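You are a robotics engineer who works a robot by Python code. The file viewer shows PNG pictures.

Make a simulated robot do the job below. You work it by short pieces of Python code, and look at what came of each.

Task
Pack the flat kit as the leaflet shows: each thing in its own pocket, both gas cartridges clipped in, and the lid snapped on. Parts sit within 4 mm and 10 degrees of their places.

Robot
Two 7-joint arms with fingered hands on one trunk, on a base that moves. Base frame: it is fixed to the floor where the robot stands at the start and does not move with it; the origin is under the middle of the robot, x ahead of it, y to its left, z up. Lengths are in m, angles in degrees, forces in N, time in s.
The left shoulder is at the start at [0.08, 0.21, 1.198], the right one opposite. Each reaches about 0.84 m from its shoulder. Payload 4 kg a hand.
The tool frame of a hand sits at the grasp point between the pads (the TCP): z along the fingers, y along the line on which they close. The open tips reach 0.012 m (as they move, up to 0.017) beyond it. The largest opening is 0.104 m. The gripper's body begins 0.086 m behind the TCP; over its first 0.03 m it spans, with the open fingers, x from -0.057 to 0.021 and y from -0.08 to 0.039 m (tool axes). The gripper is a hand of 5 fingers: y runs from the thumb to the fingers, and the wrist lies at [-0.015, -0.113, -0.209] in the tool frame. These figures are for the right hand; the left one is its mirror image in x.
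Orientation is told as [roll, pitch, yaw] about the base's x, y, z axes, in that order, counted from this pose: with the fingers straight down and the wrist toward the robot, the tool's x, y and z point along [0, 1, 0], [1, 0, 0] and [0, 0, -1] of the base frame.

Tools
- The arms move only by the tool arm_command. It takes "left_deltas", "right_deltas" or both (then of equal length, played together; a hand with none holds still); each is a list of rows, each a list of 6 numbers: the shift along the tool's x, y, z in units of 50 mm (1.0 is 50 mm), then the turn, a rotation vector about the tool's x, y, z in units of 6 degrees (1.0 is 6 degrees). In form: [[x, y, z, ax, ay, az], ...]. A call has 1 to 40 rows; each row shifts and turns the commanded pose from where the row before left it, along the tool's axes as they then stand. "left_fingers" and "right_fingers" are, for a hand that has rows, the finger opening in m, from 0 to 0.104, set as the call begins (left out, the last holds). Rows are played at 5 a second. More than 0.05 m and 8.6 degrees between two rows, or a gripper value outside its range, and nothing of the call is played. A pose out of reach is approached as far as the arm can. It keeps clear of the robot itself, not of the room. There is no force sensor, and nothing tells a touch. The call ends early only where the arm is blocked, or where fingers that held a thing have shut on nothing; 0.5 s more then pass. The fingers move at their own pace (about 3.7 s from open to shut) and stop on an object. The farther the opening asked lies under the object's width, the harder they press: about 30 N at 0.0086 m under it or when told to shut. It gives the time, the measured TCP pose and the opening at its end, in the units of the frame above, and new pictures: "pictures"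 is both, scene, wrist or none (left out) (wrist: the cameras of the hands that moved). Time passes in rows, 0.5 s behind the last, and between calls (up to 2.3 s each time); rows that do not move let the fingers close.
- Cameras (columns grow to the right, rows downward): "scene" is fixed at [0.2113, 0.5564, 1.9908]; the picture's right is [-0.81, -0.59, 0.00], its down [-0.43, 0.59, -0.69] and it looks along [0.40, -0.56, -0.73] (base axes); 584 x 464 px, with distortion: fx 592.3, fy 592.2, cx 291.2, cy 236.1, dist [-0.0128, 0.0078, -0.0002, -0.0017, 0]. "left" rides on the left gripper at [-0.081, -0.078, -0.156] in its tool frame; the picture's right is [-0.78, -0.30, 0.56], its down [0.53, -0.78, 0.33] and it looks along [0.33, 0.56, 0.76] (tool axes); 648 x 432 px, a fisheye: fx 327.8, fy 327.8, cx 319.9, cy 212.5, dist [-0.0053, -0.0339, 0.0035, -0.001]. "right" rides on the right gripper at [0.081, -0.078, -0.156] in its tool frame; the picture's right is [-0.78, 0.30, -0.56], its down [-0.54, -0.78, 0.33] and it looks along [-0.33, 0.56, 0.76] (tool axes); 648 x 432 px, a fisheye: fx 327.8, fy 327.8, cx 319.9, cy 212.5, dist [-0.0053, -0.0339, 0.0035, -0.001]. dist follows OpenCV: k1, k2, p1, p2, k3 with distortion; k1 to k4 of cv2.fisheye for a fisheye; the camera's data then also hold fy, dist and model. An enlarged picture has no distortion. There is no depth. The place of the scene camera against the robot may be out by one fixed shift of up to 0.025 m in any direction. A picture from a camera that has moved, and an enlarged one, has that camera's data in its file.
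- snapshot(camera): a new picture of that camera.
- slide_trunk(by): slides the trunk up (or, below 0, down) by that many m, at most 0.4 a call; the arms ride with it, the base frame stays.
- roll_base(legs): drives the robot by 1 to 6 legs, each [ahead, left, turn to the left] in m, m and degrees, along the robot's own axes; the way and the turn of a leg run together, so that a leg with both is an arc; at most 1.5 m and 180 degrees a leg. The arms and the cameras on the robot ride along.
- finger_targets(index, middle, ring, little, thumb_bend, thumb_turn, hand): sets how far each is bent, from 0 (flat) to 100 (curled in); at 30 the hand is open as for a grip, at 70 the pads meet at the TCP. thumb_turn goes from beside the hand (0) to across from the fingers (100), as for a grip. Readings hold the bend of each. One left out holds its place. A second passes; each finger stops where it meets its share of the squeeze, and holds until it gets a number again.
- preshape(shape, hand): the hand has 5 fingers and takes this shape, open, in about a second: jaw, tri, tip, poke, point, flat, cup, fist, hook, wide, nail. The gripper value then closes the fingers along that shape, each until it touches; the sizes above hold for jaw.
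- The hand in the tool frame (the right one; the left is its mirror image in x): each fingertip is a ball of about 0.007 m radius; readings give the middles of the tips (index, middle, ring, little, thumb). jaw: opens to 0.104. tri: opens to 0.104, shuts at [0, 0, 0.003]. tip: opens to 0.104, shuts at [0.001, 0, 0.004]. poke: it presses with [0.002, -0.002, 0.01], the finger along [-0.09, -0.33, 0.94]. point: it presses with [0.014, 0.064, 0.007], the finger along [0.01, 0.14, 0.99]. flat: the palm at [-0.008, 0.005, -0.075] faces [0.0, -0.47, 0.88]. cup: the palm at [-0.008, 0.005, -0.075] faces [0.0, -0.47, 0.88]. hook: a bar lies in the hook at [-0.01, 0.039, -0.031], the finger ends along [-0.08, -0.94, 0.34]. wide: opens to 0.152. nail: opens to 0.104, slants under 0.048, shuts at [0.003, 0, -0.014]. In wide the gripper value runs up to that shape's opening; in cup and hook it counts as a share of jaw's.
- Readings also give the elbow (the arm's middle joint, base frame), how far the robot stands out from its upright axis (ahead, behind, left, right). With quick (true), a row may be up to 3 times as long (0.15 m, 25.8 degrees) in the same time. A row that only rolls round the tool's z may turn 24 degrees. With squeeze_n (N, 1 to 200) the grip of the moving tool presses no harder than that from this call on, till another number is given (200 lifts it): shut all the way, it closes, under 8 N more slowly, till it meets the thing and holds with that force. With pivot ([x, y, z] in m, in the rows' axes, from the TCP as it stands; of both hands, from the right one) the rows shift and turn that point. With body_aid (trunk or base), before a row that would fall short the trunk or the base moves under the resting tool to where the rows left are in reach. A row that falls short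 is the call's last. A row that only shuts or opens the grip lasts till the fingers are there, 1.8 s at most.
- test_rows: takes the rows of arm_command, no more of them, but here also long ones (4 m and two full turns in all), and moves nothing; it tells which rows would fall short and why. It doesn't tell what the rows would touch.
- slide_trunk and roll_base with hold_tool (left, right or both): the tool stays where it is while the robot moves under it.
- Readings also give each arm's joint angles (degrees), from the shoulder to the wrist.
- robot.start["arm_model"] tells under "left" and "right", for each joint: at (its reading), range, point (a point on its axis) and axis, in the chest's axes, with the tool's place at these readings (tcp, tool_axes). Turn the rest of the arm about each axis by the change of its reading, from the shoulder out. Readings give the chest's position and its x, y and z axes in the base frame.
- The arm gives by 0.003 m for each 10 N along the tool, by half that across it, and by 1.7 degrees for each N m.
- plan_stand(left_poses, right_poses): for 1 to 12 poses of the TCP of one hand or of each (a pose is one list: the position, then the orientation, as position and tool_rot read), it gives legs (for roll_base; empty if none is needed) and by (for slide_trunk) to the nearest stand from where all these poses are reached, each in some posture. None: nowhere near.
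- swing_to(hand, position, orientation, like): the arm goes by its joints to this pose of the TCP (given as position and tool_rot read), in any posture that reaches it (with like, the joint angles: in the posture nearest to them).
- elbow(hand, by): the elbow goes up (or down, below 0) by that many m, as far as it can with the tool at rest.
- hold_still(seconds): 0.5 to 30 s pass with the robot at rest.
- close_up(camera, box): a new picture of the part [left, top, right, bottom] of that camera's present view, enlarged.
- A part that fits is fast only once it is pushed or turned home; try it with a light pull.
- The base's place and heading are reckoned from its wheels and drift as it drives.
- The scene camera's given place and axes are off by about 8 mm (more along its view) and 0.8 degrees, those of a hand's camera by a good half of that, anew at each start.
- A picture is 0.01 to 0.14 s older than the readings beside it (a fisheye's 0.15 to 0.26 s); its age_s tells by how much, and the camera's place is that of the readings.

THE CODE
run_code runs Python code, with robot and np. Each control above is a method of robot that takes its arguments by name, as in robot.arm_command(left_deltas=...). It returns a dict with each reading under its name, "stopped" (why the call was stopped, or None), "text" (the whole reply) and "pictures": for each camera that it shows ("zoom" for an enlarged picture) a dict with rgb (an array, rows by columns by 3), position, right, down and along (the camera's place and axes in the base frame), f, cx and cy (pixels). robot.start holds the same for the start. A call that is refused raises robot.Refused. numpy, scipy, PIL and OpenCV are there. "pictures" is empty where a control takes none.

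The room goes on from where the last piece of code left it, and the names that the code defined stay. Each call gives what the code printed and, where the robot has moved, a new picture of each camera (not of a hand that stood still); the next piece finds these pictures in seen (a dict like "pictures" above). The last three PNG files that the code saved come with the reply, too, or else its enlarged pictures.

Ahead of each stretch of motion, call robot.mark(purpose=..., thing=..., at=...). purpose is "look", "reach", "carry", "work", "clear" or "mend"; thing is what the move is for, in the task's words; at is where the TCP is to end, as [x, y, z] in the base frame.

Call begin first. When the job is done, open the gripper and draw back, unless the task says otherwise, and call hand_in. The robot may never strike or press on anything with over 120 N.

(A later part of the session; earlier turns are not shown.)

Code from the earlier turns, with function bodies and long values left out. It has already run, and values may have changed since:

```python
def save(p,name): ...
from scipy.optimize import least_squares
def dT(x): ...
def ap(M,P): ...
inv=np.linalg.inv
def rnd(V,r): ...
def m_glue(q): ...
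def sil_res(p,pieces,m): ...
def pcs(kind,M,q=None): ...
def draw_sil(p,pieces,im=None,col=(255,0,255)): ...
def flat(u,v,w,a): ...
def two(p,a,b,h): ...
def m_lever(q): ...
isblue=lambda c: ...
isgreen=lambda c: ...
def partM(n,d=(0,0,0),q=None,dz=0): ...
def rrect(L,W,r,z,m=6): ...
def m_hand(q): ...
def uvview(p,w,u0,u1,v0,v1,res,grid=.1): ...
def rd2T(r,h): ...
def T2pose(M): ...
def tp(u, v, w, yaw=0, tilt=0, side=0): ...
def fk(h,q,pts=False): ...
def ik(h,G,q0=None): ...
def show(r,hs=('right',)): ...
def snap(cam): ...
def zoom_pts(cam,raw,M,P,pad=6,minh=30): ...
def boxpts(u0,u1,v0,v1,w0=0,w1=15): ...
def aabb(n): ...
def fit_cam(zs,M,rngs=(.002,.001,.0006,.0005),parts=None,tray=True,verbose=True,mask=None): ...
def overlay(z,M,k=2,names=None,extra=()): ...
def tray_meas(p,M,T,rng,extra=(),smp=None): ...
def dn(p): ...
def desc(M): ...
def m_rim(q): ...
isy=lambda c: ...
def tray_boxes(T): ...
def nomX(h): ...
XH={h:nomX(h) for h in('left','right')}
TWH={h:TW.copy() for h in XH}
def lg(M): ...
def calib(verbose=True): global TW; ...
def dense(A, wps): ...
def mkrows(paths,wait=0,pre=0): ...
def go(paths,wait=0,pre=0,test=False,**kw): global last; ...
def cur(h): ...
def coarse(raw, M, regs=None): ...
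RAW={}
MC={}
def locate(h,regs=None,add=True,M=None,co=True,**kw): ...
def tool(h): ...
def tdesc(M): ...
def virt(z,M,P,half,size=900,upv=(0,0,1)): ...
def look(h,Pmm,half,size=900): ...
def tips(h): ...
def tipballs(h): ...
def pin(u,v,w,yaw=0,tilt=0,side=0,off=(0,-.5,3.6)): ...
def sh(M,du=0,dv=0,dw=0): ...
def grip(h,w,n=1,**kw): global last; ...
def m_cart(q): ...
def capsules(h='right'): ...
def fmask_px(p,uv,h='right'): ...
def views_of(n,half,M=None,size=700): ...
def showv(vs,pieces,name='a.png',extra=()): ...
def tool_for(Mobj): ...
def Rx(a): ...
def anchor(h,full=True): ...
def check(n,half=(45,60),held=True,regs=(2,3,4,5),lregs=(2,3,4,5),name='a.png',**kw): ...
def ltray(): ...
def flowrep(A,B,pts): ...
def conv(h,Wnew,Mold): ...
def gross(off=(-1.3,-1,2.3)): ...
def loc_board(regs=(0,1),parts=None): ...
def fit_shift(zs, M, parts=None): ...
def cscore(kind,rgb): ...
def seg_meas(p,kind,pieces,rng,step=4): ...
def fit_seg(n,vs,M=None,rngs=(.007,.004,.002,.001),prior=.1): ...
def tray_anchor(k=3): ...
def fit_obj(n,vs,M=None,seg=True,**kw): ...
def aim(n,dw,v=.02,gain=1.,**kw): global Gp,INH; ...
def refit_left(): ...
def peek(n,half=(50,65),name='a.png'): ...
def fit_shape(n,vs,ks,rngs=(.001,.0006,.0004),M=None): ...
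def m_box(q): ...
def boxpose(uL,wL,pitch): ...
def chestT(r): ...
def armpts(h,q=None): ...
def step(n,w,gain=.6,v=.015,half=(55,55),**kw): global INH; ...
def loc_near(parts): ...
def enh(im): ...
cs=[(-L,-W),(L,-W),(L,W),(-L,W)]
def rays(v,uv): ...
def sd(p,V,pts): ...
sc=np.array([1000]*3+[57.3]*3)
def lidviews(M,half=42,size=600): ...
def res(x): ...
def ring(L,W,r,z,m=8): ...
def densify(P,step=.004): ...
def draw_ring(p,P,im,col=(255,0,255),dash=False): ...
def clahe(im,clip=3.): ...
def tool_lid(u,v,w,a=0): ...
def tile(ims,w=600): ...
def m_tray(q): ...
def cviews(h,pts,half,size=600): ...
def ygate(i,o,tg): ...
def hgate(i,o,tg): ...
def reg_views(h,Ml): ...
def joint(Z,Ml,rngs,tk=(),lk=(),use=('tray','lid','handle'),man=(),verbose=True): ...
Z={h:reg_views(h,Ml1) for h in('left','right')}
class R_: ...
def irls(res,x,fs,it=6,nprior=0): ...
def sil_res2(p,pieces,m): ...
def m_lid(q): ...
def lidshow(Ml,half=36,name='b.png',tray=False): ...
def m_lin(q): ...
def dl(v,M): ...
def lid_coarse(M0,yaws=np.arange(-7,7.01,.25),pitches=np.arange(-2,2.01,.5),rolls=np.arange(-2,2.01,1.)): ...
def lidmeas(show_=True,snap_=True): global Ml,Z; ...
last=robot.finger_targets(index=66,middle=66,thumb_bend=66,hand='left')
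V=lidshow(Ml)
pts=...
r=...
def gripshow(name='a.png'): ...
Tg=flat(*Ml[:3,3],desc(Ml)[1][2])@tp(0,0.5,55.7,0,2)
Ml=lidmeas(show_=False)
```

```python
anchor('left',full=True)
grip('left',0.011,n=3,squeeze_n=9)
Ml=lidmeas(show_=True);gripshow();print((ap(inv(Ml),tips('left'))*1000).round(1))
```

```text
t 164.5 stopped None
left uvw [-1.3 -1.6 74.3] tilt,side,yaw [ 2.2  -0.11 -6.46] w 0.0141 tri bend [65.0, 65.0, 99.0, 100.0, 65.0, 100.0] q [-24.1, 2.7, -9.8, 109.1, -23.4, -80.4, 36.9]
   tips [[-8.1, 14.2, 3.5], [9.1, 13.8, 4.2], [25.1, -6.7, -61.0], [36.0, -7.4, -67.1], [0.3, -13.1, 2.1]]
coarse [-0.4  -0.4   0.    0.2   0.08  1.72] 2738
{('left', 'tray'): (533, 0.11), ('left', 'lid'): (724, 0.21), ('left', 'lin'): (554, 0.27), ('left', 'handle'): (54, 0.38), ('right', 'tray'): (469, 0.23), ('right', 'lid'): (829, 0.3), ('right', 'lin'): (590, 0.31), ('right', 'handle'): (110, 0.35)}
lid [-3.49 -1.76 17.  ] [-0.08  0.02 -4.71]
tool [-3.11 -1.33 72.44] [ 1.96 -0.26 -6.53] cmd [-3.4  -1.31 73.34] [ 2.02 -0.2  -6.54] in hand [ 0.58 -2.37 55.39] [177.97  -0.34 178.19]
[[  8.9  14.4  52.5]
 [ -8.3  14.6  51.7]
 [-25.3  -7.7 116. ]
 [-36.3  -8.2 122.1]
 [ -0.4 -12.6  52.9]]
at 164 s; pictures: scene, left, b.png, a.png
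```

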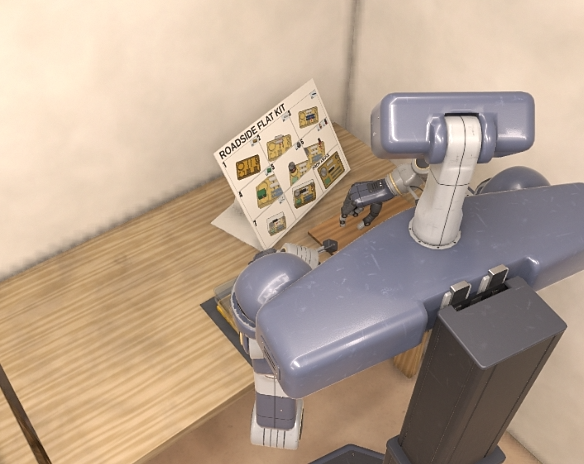

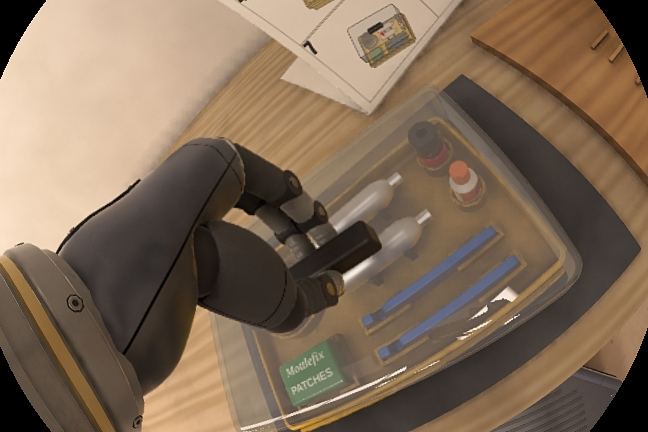

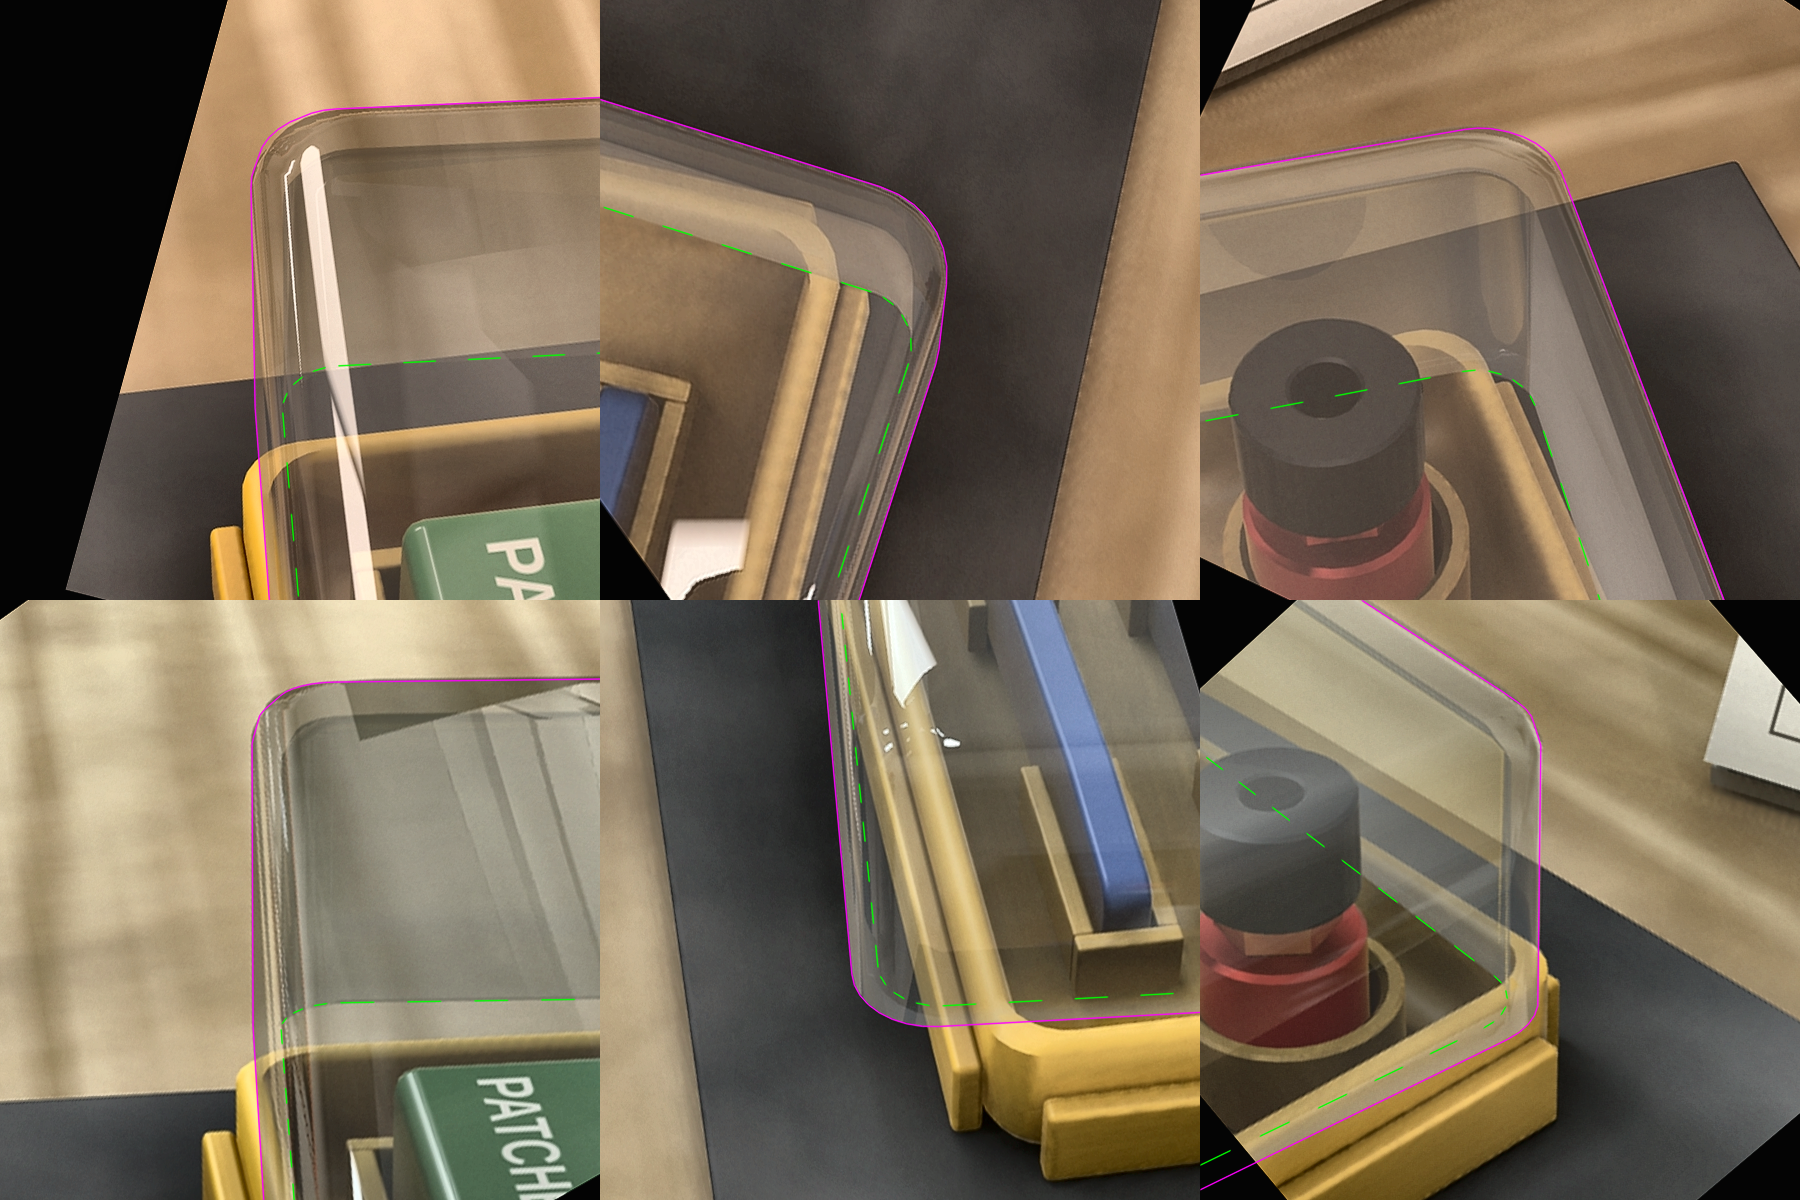

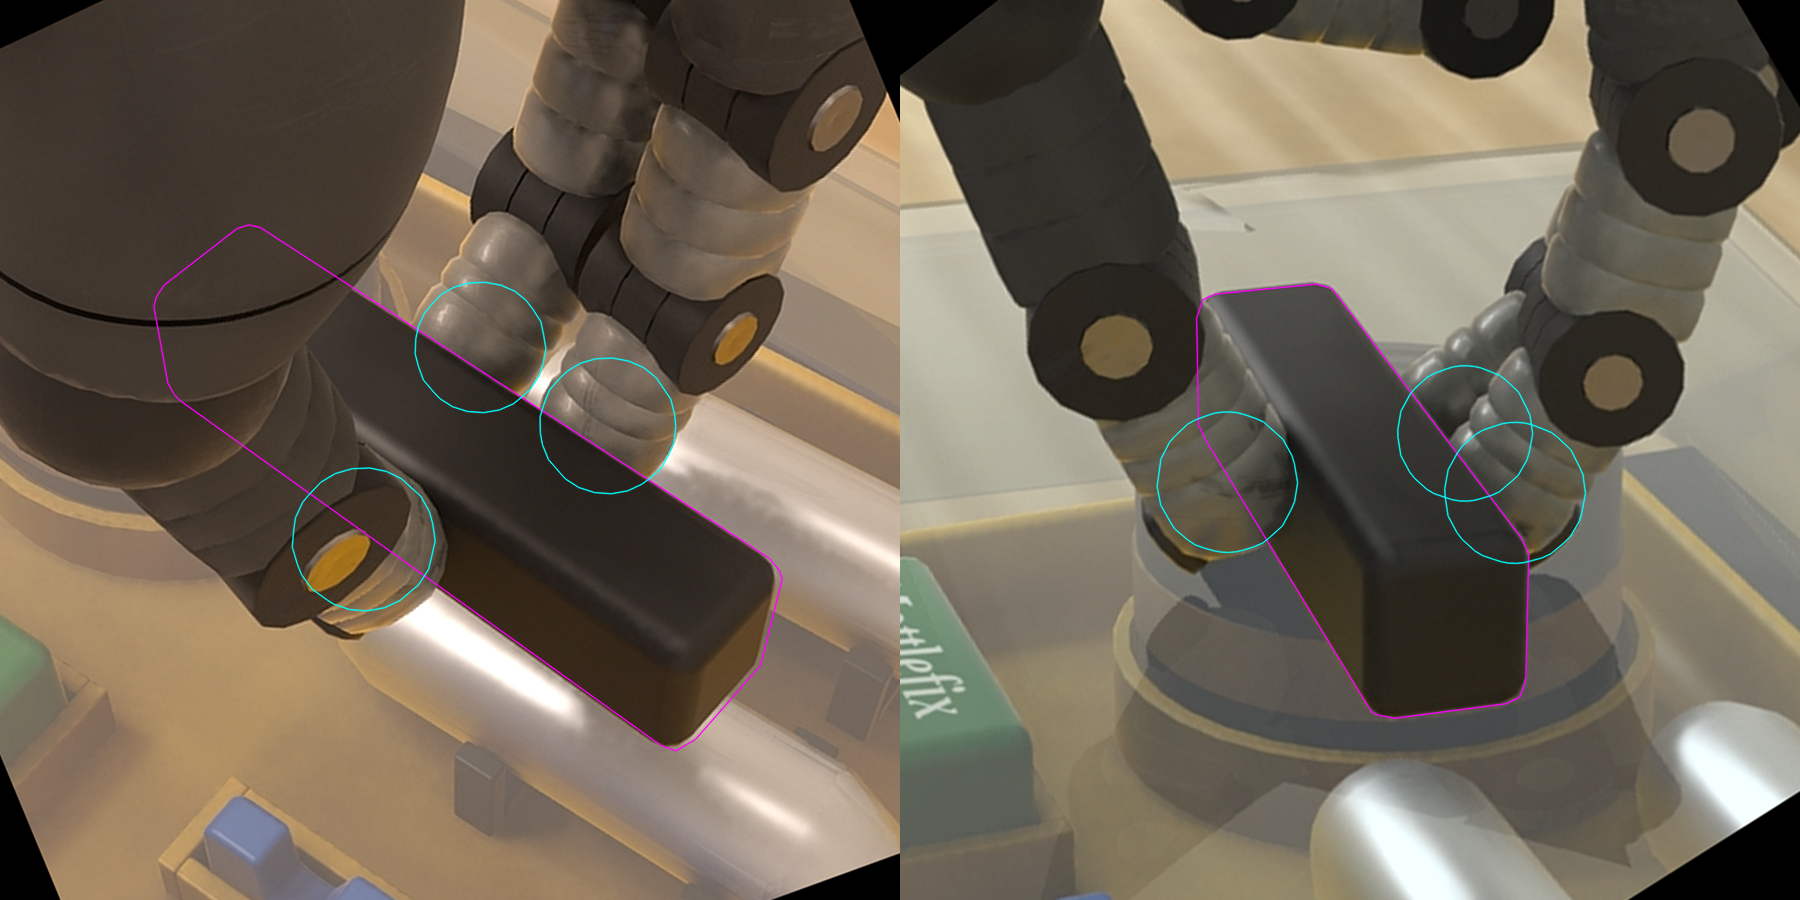

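```python
anchor('left',full=True);LINH=inv(tool('left'))@Ml
robot.mark(purpose='carry',thing='lid',at=(TWH['left']@tool_lid(0,0,8))[:3,3].round(4).tolist())
go({'left':[(sh(cur('left'),0,0,3),.015,.002),(tool_lid(0,0,20,0),.012,0)]},wait=2)
Ml=lidmeas(show_=True)
```

```text
t 167.6 stopped None
left uvw [ 1.9  1.2 76.7] tilt,side,yaw [ 2.5   0.18 -2.15] w 0.0135 tri bend [65.0, 65.0, 100.0, 100.0, 65.0, 100.0] q [-25.4, 4.8, -10.7, 107.5, -26.7, -83.5, 42.3]
   tips [[-9.1, 12.6, 3.3], [9.6, 13.6, 4.0], [24.6, -4.1, -65.2], [37.1, -6.4, -71.1], [0.2, -13.5, 3.2]]
   meas-cmd (tool axes, mm/mrad) [ 1.5 -0.5 -1.6 -1.1  3.8  5.1]
coarse [-0.2   0.   -0.4   0.1  -0.8  -1.65] 2692
{('left', 'tray'): (591, 0.14), ('left', 'lid'): (695, 0.23), ('left', 'lin'): (607, 0.33), ('left', 'handle'): (42, 0.51), ('right', 'tray'): (595, 0.24), ('right', 'lid'): (830, 0.44), ('right', 'lin'): (556, 0.28), ('right', 'handle'): (101, 0.5)}
lid [ 0.2   1.68 20.  ] [ 0.51 -0.26 -1.92]
tool [ 0.41  1.94 75.64] [ 2.28  0.03 -2.19] cmd [ 0.32  0.38 75.44] [ 2.04 -0.27 -1.82] in hand [ 0.17 -2.48 55.59] [178.23   0.28 179.72]
at 168 s; pictures: scene, left, b.png
```

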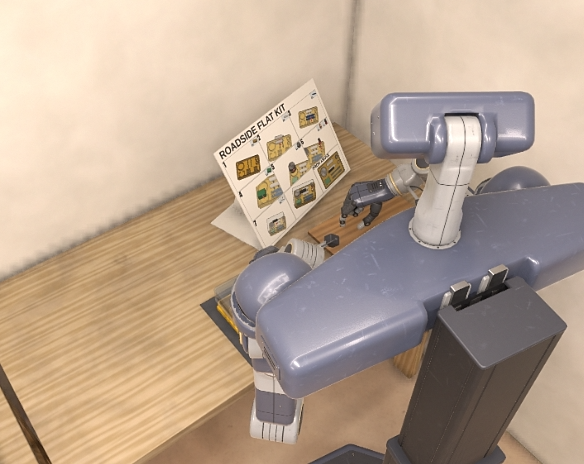

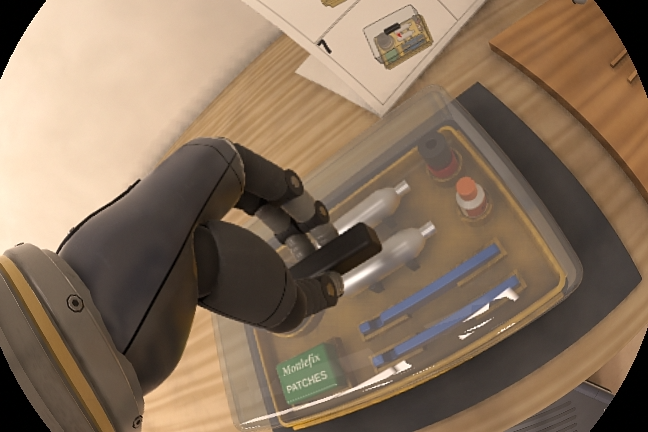

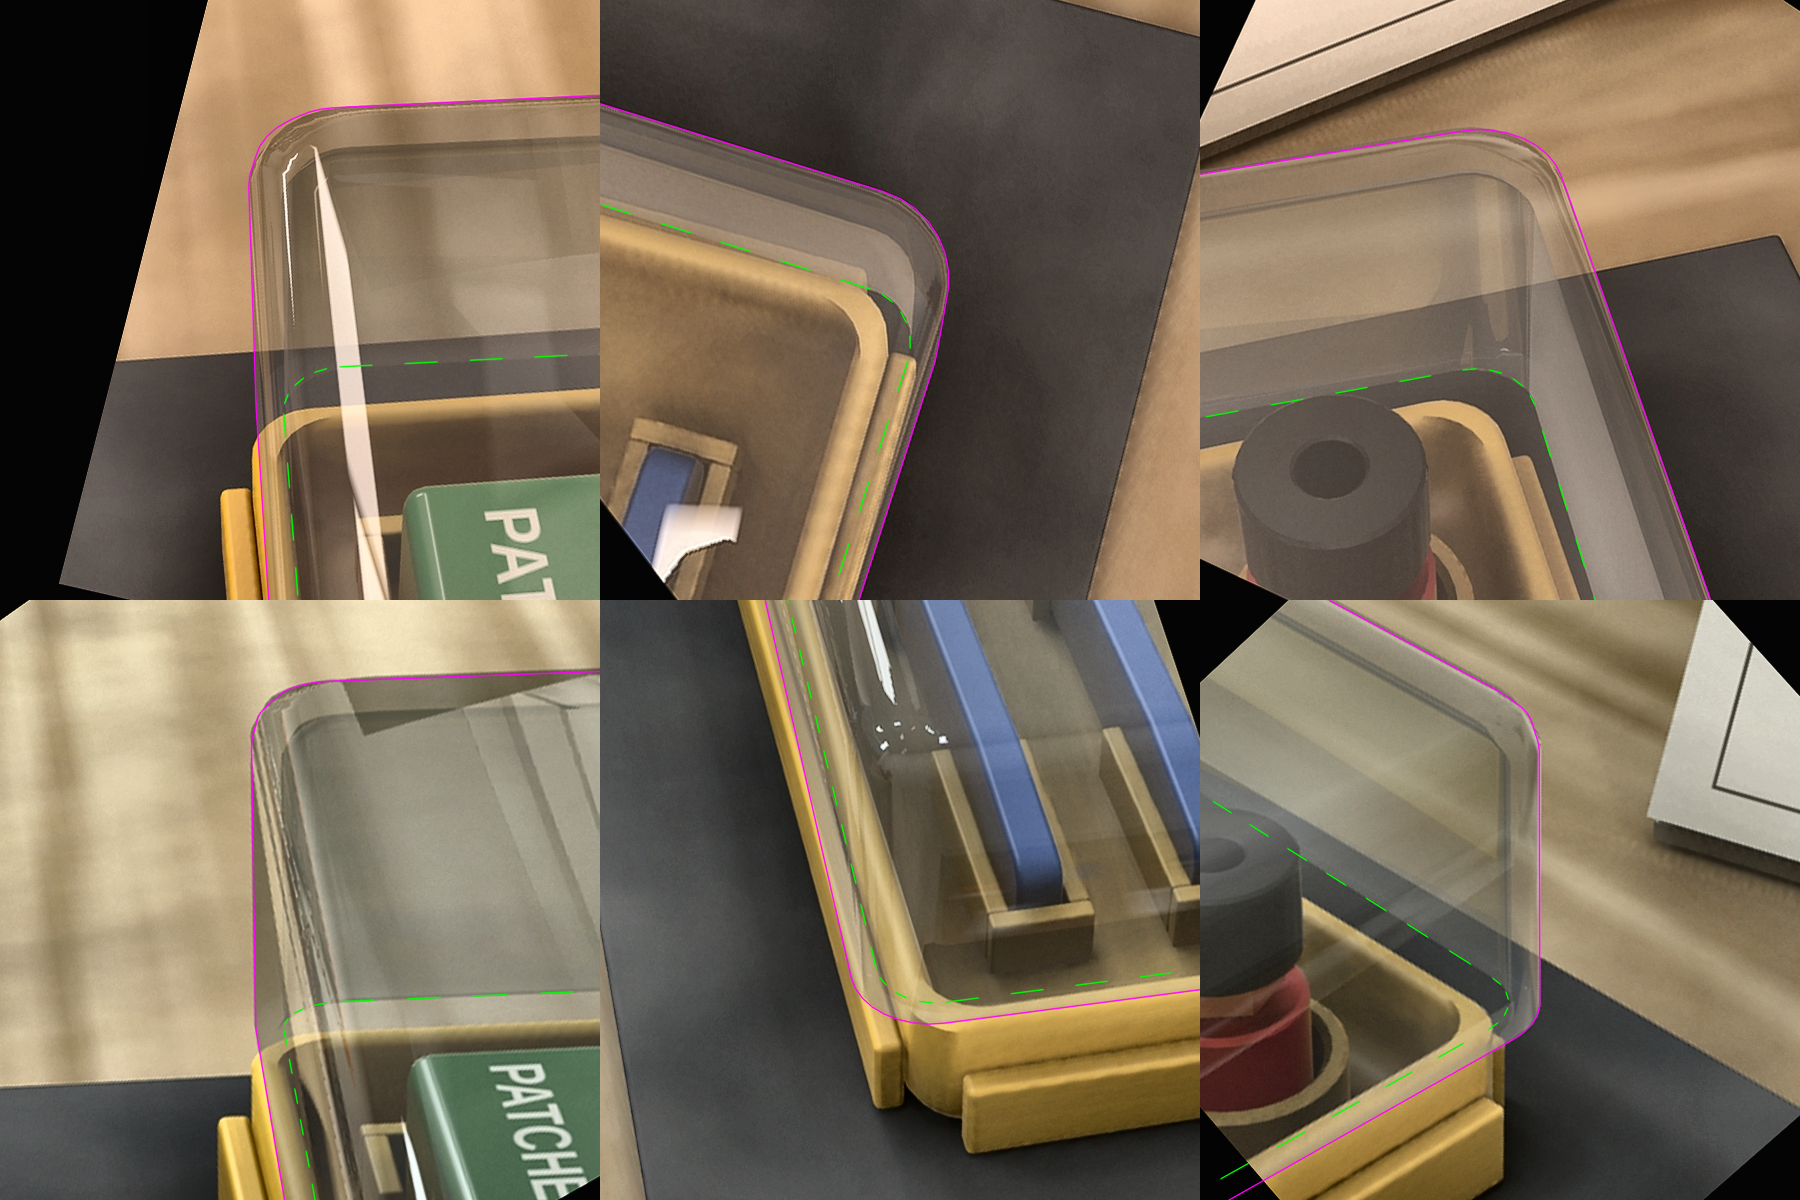

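```python
anchor('left',full=True);LINH=inv(tool('left'))@Ml
go({'left':[(tool_lid(0,0.15,18.5,0),.008,0)]},wait=2)
Ml=lidmeas(show_=True)
```

```text
t 169.7 stopped None
left uvw [ 1.  -0.1 75.4] tilt,side,yaw [ 2.    0.07 -0.05] w 0.0139 tri bend [65.0, 65.0, 100.0, 100.0, 65.0, 100.0] q [-25.8, 5.3, -10.9, 107.1, -27.2, -85.1, 44.4]
   tips [[-7.9, 14.1, 3.8], [9.6, 13.6, 4.0], [24.6, -4.3, -65.6], [37.1, -6.4, -71.1], [-0.8, -12.9, 3.4]]
   meas-cmd (tool axes, mm/mrad) [ 2.4 -0.7 -1.8 -1.3 -2.3  1.8]
coarse [ 0.   -0.2   0.    0.2  -0.05  2.82] 2646
{('left', 'tray'): (511, 0.14), ('left', 'lid'): (679, 0.22), ('left', 'lin'): (615, 0.25), ('left', 'handle'): (46, 0.9), ('right', 'tray'): (569, 0.16), ('right', 'lid'): (842, 0.2), ('right', 'lin'): (632, 0.46), ('right', 'handle'): (135, 0.21)}
lid [-0.43 -0.32 19.38] [ 0.24 -0.29  2.83]
tool [-0.34  0.23 75.01] [ 1.77 -0.07 -0.15] cmd [ 0.45  0.91 74.14] [ 1.77  0.29 -0.27] in hand [ 0.16 -2.27 55.59] [178.47   0.13 177.01]
at 170 s; pictures: scene, b.png
```

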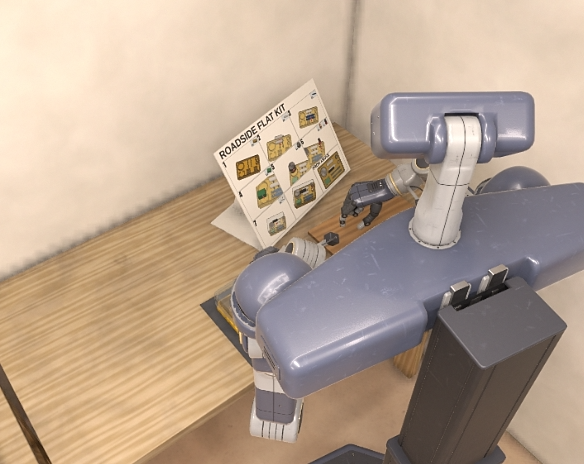

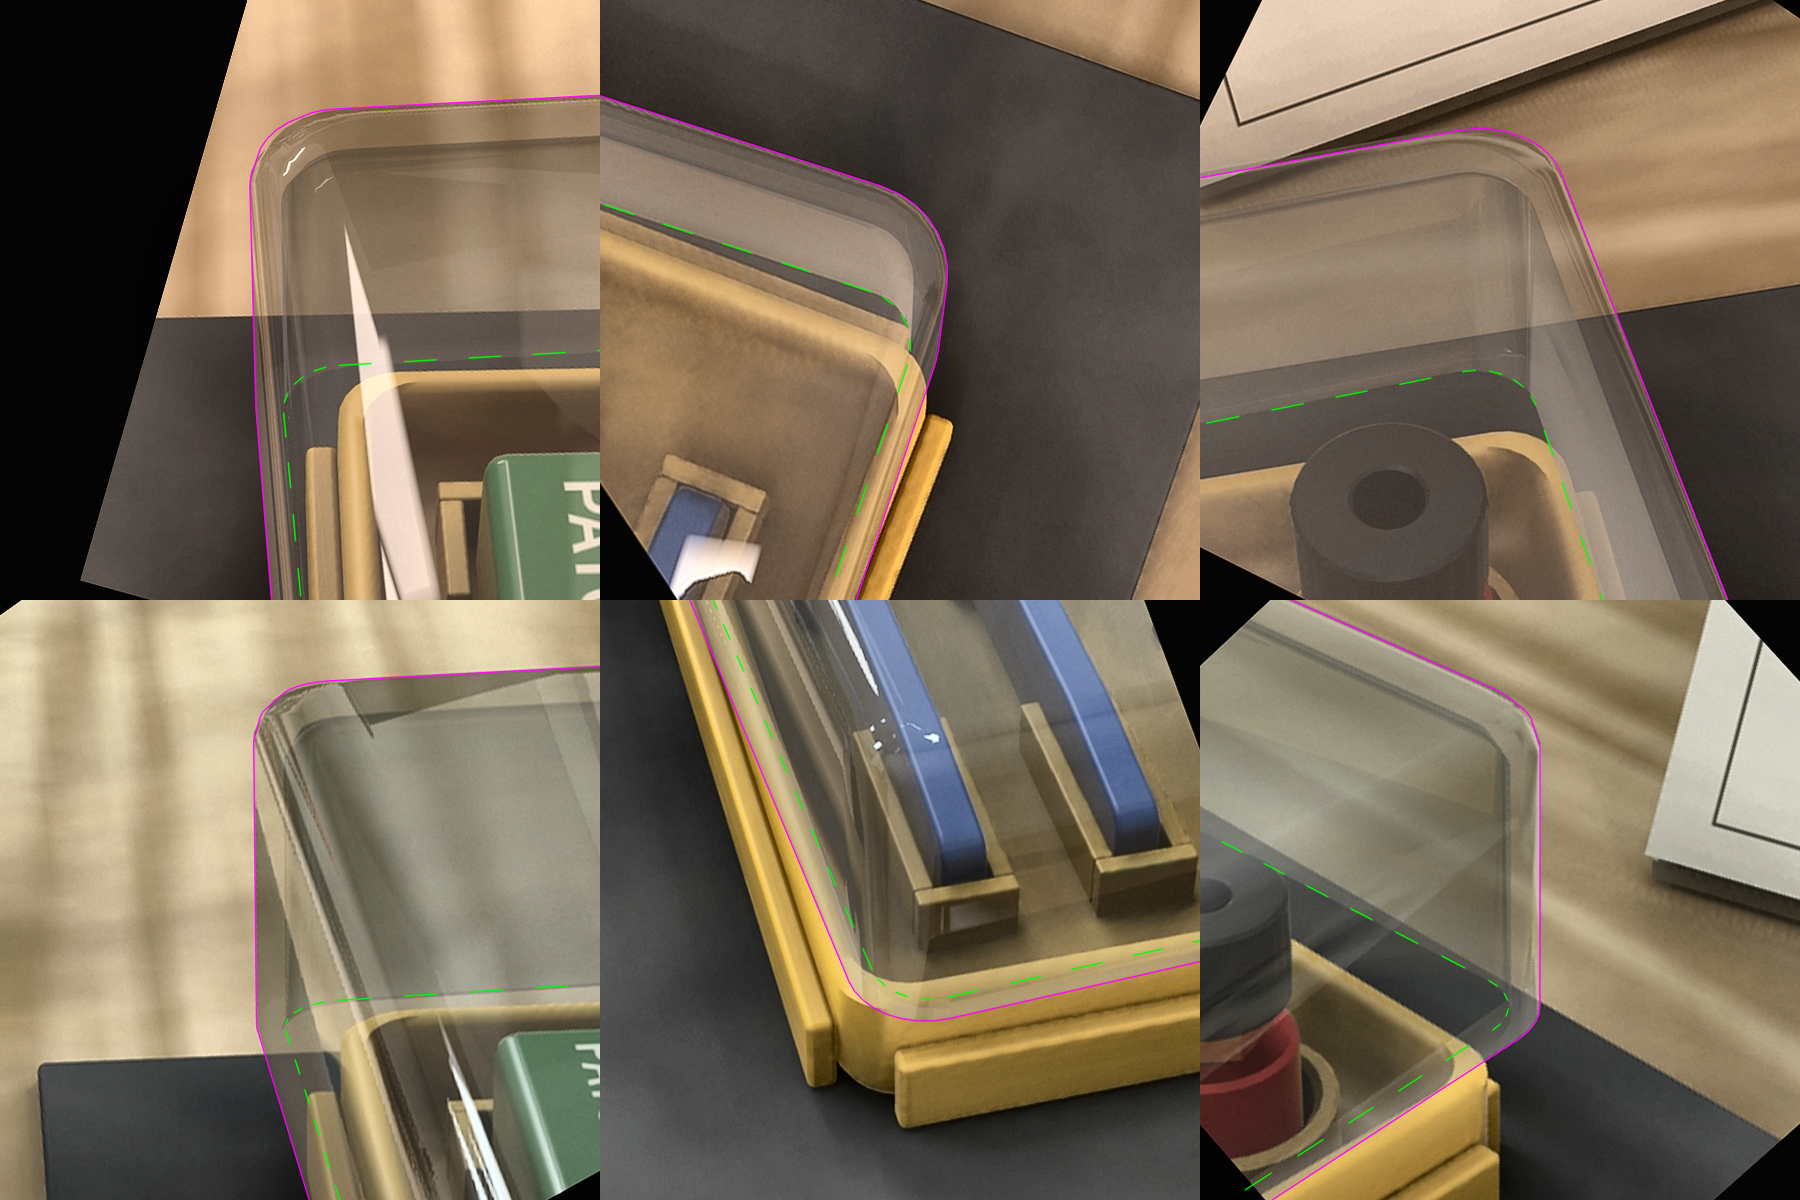

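```python
anchor('left',full=True);LINH=inv(tool('left'))@Ml
def lid_step(du,dv,dw,da):
    c=(cur('left')@LINH)[:3,3]
    return sh(flat(*c,da)@flat(*(-c),0)@cur('left'),du,dv,dw)
go({'left':[(lid_step(0.3,0.2,-3.0,-2.0),.006,0)]},wait=2)
Ml=lidmeas(show_=True);print((ap(Ml,np.array([[x,y,0] for x,y in cs])/1000)*1000).round(1))
```

```text
t 172.2 stopped None
left uvw [ 1.8  0.1 71.5] tilt,side,yaw [ 1.7   0.38 -2.04] w 0.0138 tri bend [66.0, 65.0, 100.0, 100.0, 65.0, 100.0] q [-25.3, 4.8, -10.7, 106.9, -26.1, -83.6, 42.3]
   tips [[-7.4, 13.8, 2.9], [9.6, 13.6, 4.0], [24.6, -4.3, -65.6], [37.1, -6.4, -71.1], [0.3, -13.3, 3.8]]
   meas-cmd (tool axes, mm/mrad) [ 1.9 -0.8 -0.9  3.8  3.   1.8]
coarse [ 0.  -1.   0.   0.   0.  -1.1] 2675
{('left', 'tray'): (323, 0.47), ('left', 'lid'): (463, 0.27), ('left', 'lin'): (588, 0.27), ('left', 'handle'): (9, 0.37), ('right', 'tray'): (674, 0.16), ('right', 'lid'): (815, 0.25), ('right', 'lin'): (627, 0.5), ('right', 'handle'): (138, 0.29)}
lid [-0.5  -0.96 15.03] [-0.11 -0.12 -0.  ]
tool [-0.01  1.12 70.54] [ 1.13  0.08 -2.13] cmd [-0.02  0.42 72.01] [ 1.77 -0.07 -2.15] in hand [ 0.33 -3.18 55.46] [178.76   0.15 177.87]
[[-122.7  -81.4   14.9]
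 [ 121.7  -81.4   15.4]
 [ 121.7   79.4   15.1]
 [-122.7   79.4   14.6]]
at 172 s; pictures: scene, left, b.png
```

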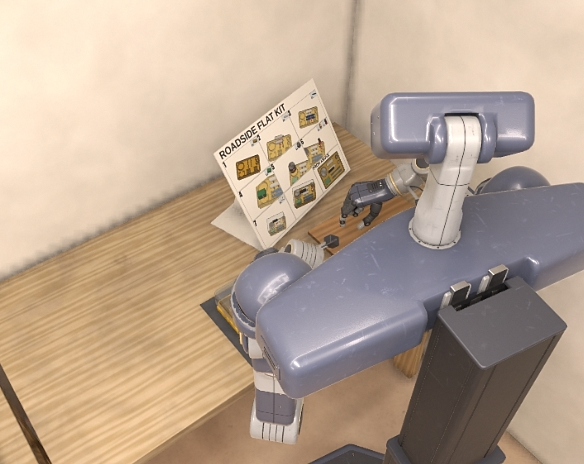

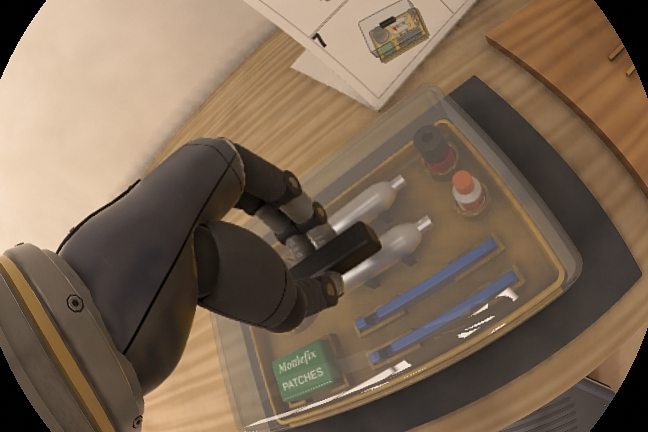

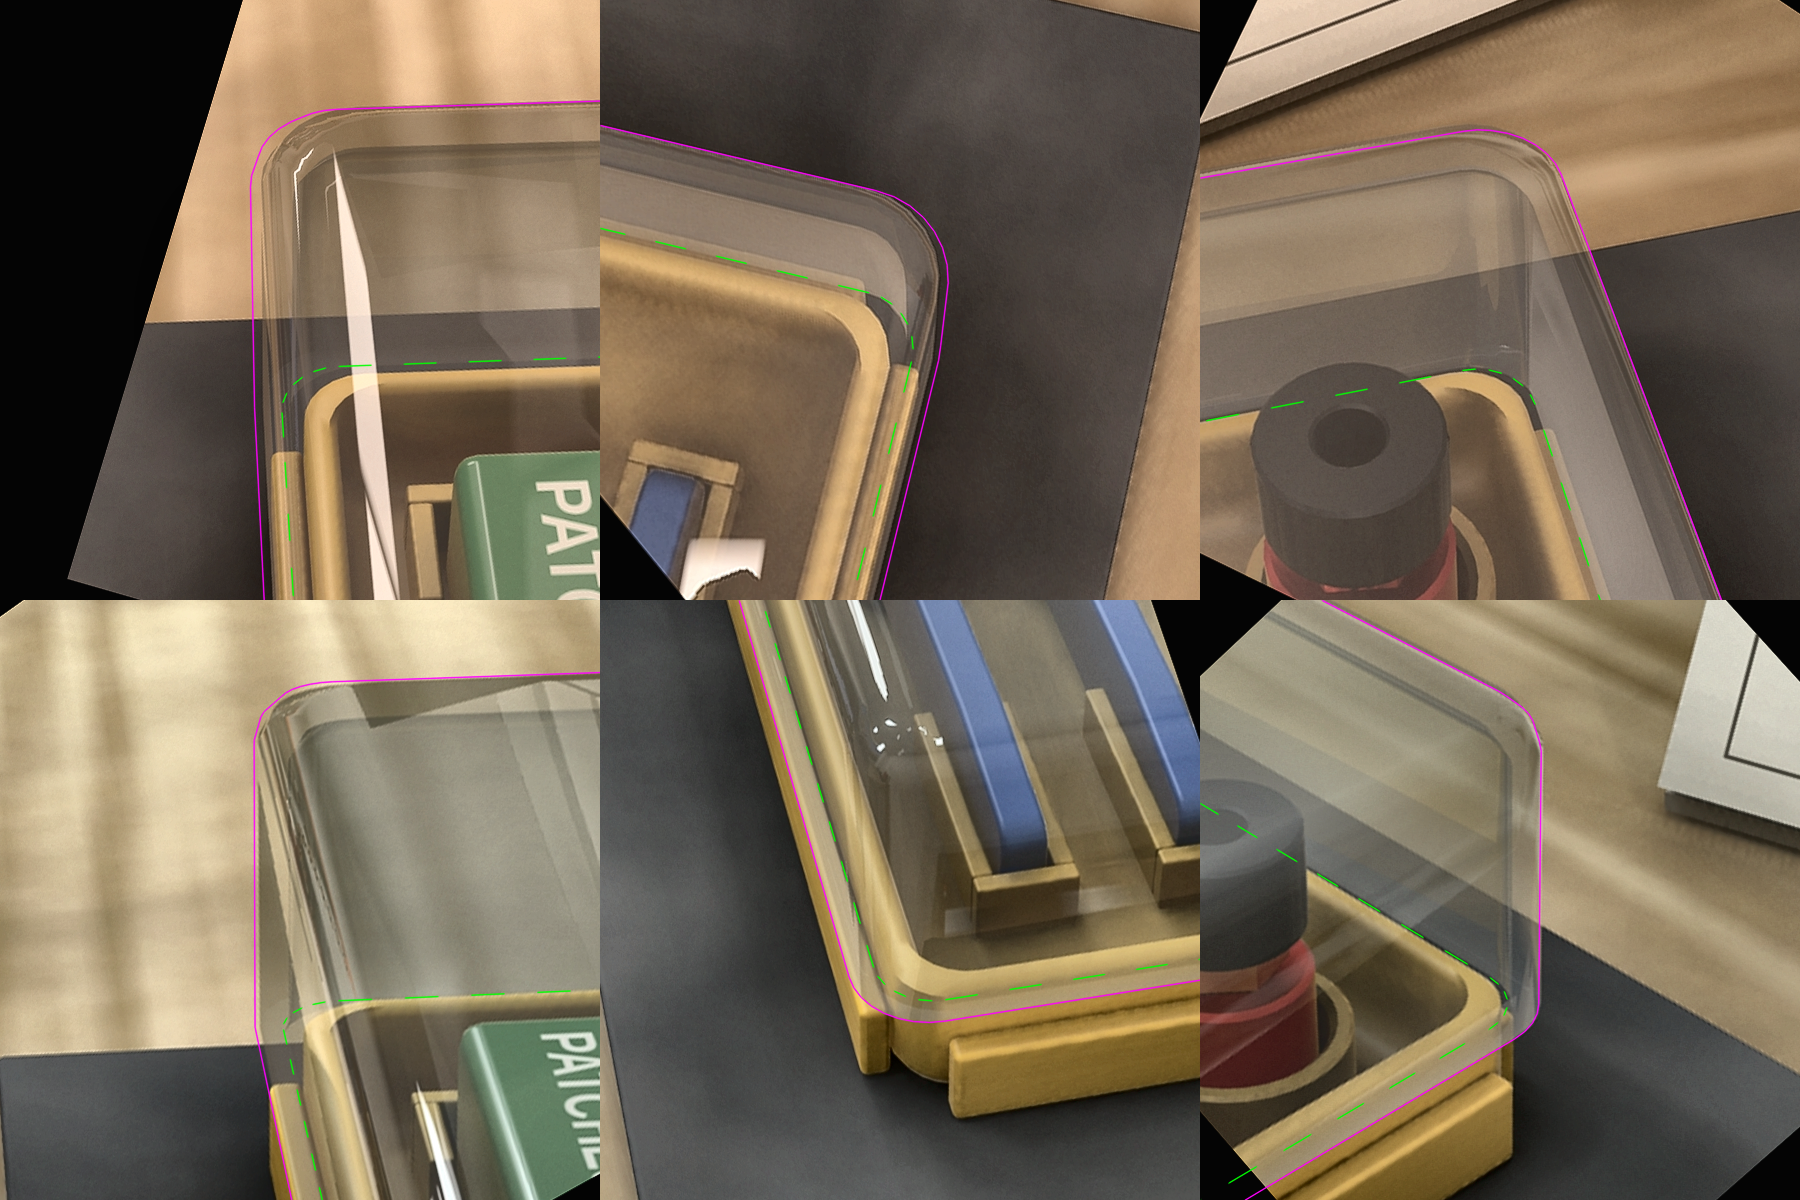

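```python
def lidmeas2(snap_=True,Mg=None,show_=True):
    global Z,Ml
    Mg=cur('left')@LINH if Mg is None else Mg
    MC['left']=cur('left')@XH['left']
    if snap_:
        for h in('left','right'):RAW[h]=snap(h)
        Z={'left':reg_views('left',cur('left')@LINH),'right':reg_views('right',Mg)}
    Za=Z
    Z={'left':Za['left']};Mi=lid_coarse(cur('left')@LINH)
    Mi,_=joint(Z,Mi,(.0012,.0009,.0007,.0005,.0004),use=('lid','lin','handle'),verbose=False);rel=inv(MC['left'])@Mi
    Z={'right':Za['right']};joint(Z,Mg,(.002,.001,.0006),use=('tray',),verbose=False)
    Mr=lid_coarse(Mg,yaws=np.arange(-3,3.01,.25));Mr,_=joint(Z,Mr,(.0012,.0009,.0007,.0005,.0004))
    Z=Za;MC['left']=Mr@inv(rel)
    Ml,ms=joint(Z,Mr,(.001,.0007,.0005,.0004))
    print('tool',*tdesc(tool('left')),'cmd',*tdesc(cur('left')),'in hand',*desc(inv(tool('left'))@Ml))
    print((ap(Ml,np.array([[x,y,0] for x,y in cs])/1000)*1000).round(1))
    if show_:lidshow(Ml)
    return Ml
Ml=lidmeas2(snap_=False,Mg=Ml)
```

```text
coarse [ 0.    0.6  -0.6  -0.2  -0.08 -0.82] 1260
coarse [-0.8  0.   0.  -0.1 -0.3 -0.2] 1737
{('right', 'tray'): (675, 0.18), ('right', 'lid'): (819, 0.22), ('right', 'lin'): (640, 0.57), ('right', 'handle'): (137, 0.3)}
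lid [-0.5  -0.91 15.01] [-0.08 -0.13 -0.02]
{('left', 'tray'): (388, 0.47), ('left', 'lid'): (708, 0.19), ('left', 'lin'): (544, 0.33), ('left', 'handle'): (44, 0.34), ('right', 'tray'): (676, 0.17), ('right', 'lid'): (825, 0.3), ('right', 'lin'): (644, 0.55), ('right', 'handle'): (137, 0.26)}
lid [-0.43 -0.96 15.12] [-0.13 -0.12 -0.04]
tool [-0.17 -0.14 71.  ] [ 1.42 -0.05 -2.09] cmd [-0.02  0.42 72.01] [ 1.77 -0.07 -2.15] in hand [ 0.28 -2.22 55.85] [178.45   0.02 177.95]
[[-122.7  -81.3   15. ]
 [ 121.7  -81.5   15.6]
 [ 121.8   79.3   15.2]
 [-122.5   79.5   14.7]]
at 172 s; pictures: b.png
```

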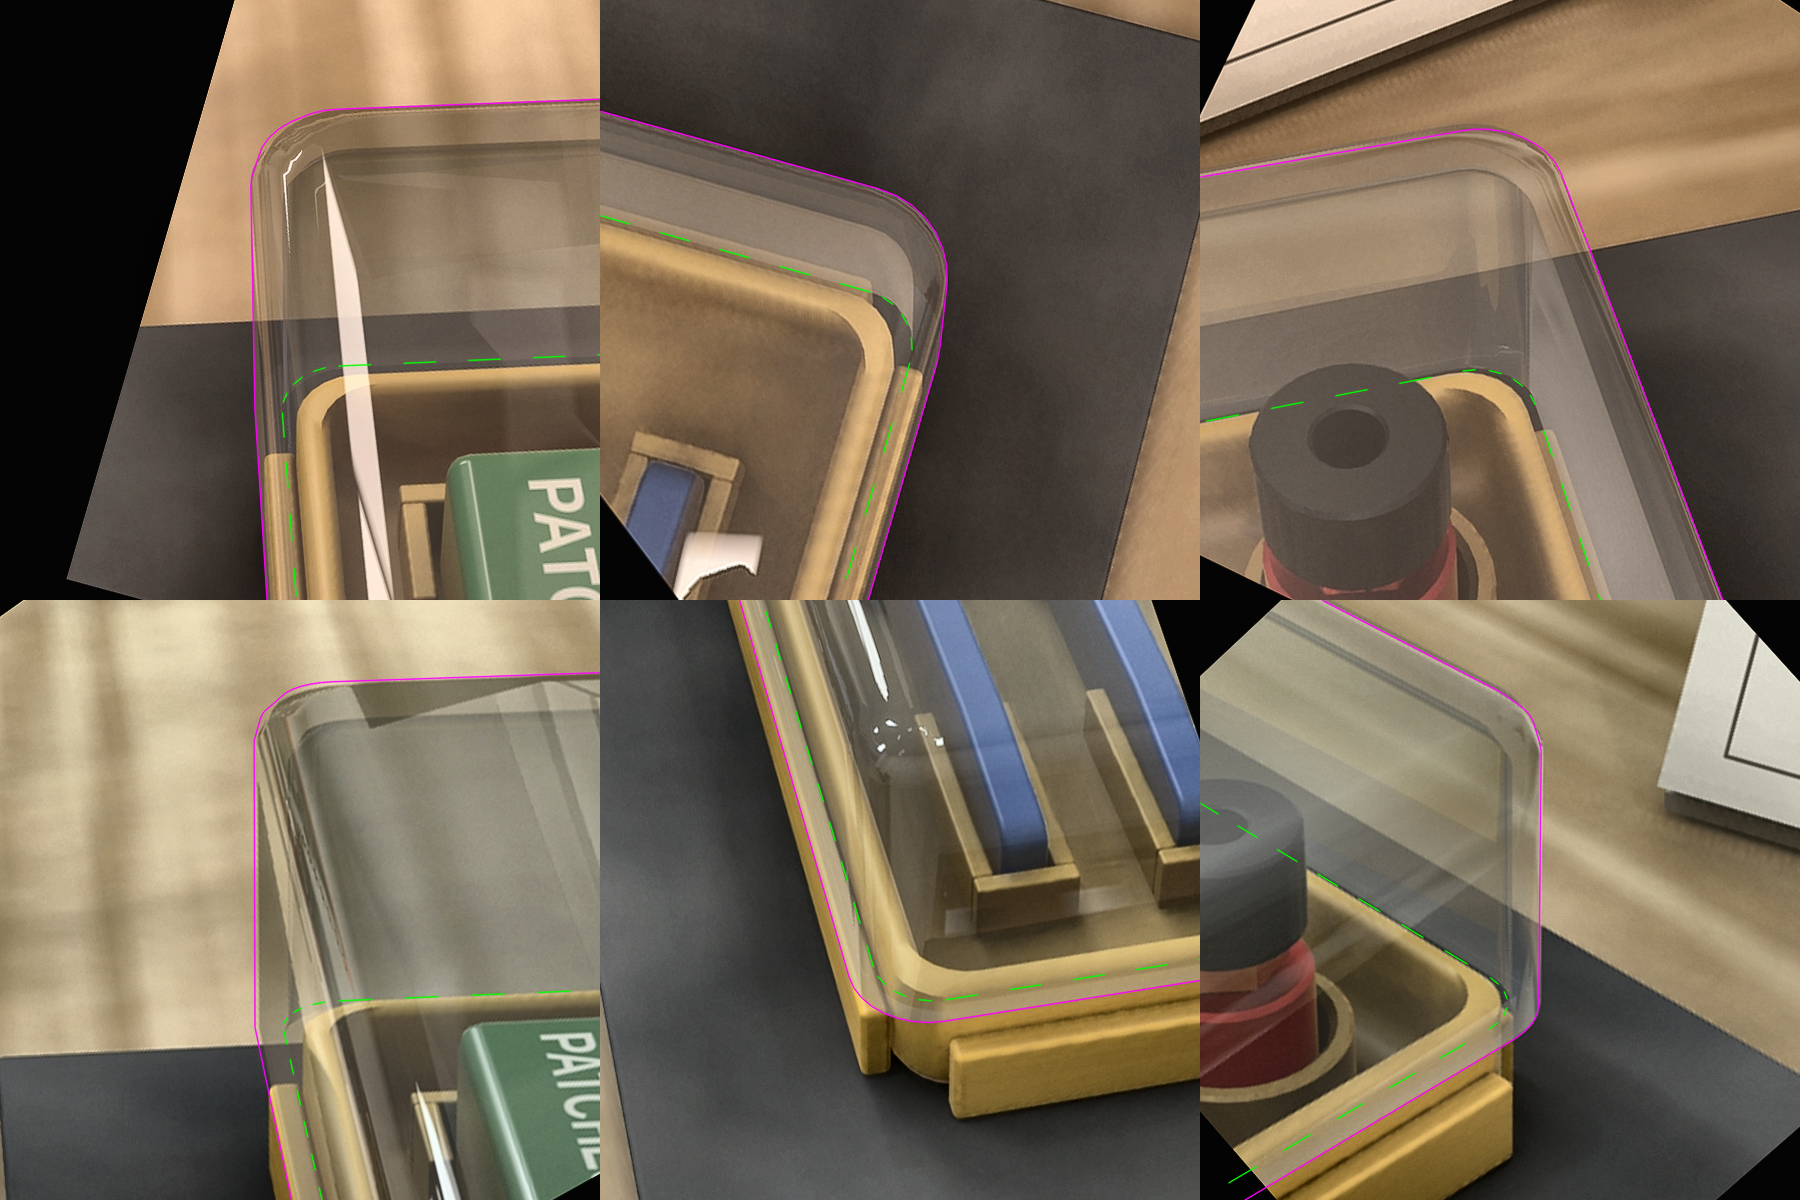

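```python
anchor('left',full=True);LINH=inv(tool('left'))@Ml
go({'left':[(lid_step(0.3,0.7,-7.3,0),.012,0)]},wait=2)
Ml=lidmeas2(Mg=flat(0,0,.009,0));gripshow();print((ap(inv(Ml),tips('left'))*1000).round(1))
```

```text
t 173.7 stopped None
left uvw [ 2.  2. 66.] tilt,side,yaw [ 1.9   0.28 -2.04] w 0.014 tri bend [66.0, 65.0, 100.0, 100.0, 65.0, 100.0] q [-25.3, 4.5, -10.7, 106.0, -26.4, -82.5, 42.9]
   tips [[-8.3, 13.1, 3.4], [9.6, 13.6, 4.0], [24.6, -4.3, -65.6], [37.1, -6.4, -71.1], [-0.2, -14.4, 2.4]]
   meas-cmd (tool axes, mm/mrad) [ 2.   0.3 -2.7  0.3  1.2  1.8]
coarse [ 0.   1.2  0.  -0.3  0.5  0.1] 1265
coarse [ 0.   -0.8   0.    0.9   1.42  1.4 ] 1421
{('right', 'tray'): (647, 0.2), ('right', 'lid'): (512, 0.35), ('right', 'lin'): (589, 0.55), ('right', 'handle'): (16, 0.24)}
lid [-0.68 -0.28  9.29] [1.22 1.36 1.21]
{('left', 'tray'): (183, 1.12), ('left', 'lid'): (703, 0.26), ('left', 'lin'): (515, 0.67), ('left', 'handle'): (41, 0.88), ('right', 'tray'): (658, 0.19), ('right', 'lid'): (528, 0.36), ('right', 'lin'): (594, 0.53), ('right', 'handle'): (21, 0.63)}
lid [-0.36 -0.47  9.48] [1.19 1.27 1.1 ]
tool [ 0.47 -1.09 65.44] [ 2.2   0.43 -0.78] cmd [ 0.13  0.56 63.7 ] [ 1.42 -0.05 -2.09] in hand [ 0.42 -1.54 55.95] [178.98  -0.91 178.16]
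[[-121.   -83.2   10.5]
 [ 123.3  -78.5    5.1]
 [ 120.3   82.2    8.4]
 [-124.    77.6   13.9]]
[[  8.4  13.4  52.9]
 [ -9.5  14.5  52.1]
 [-26.2  -4.1 121.1]
 [-38.8  -5.9 126.4]
 [ -0.6 -13.8  53.3]]
at 174 s; pictures: scene, left, b.png, a.png
```

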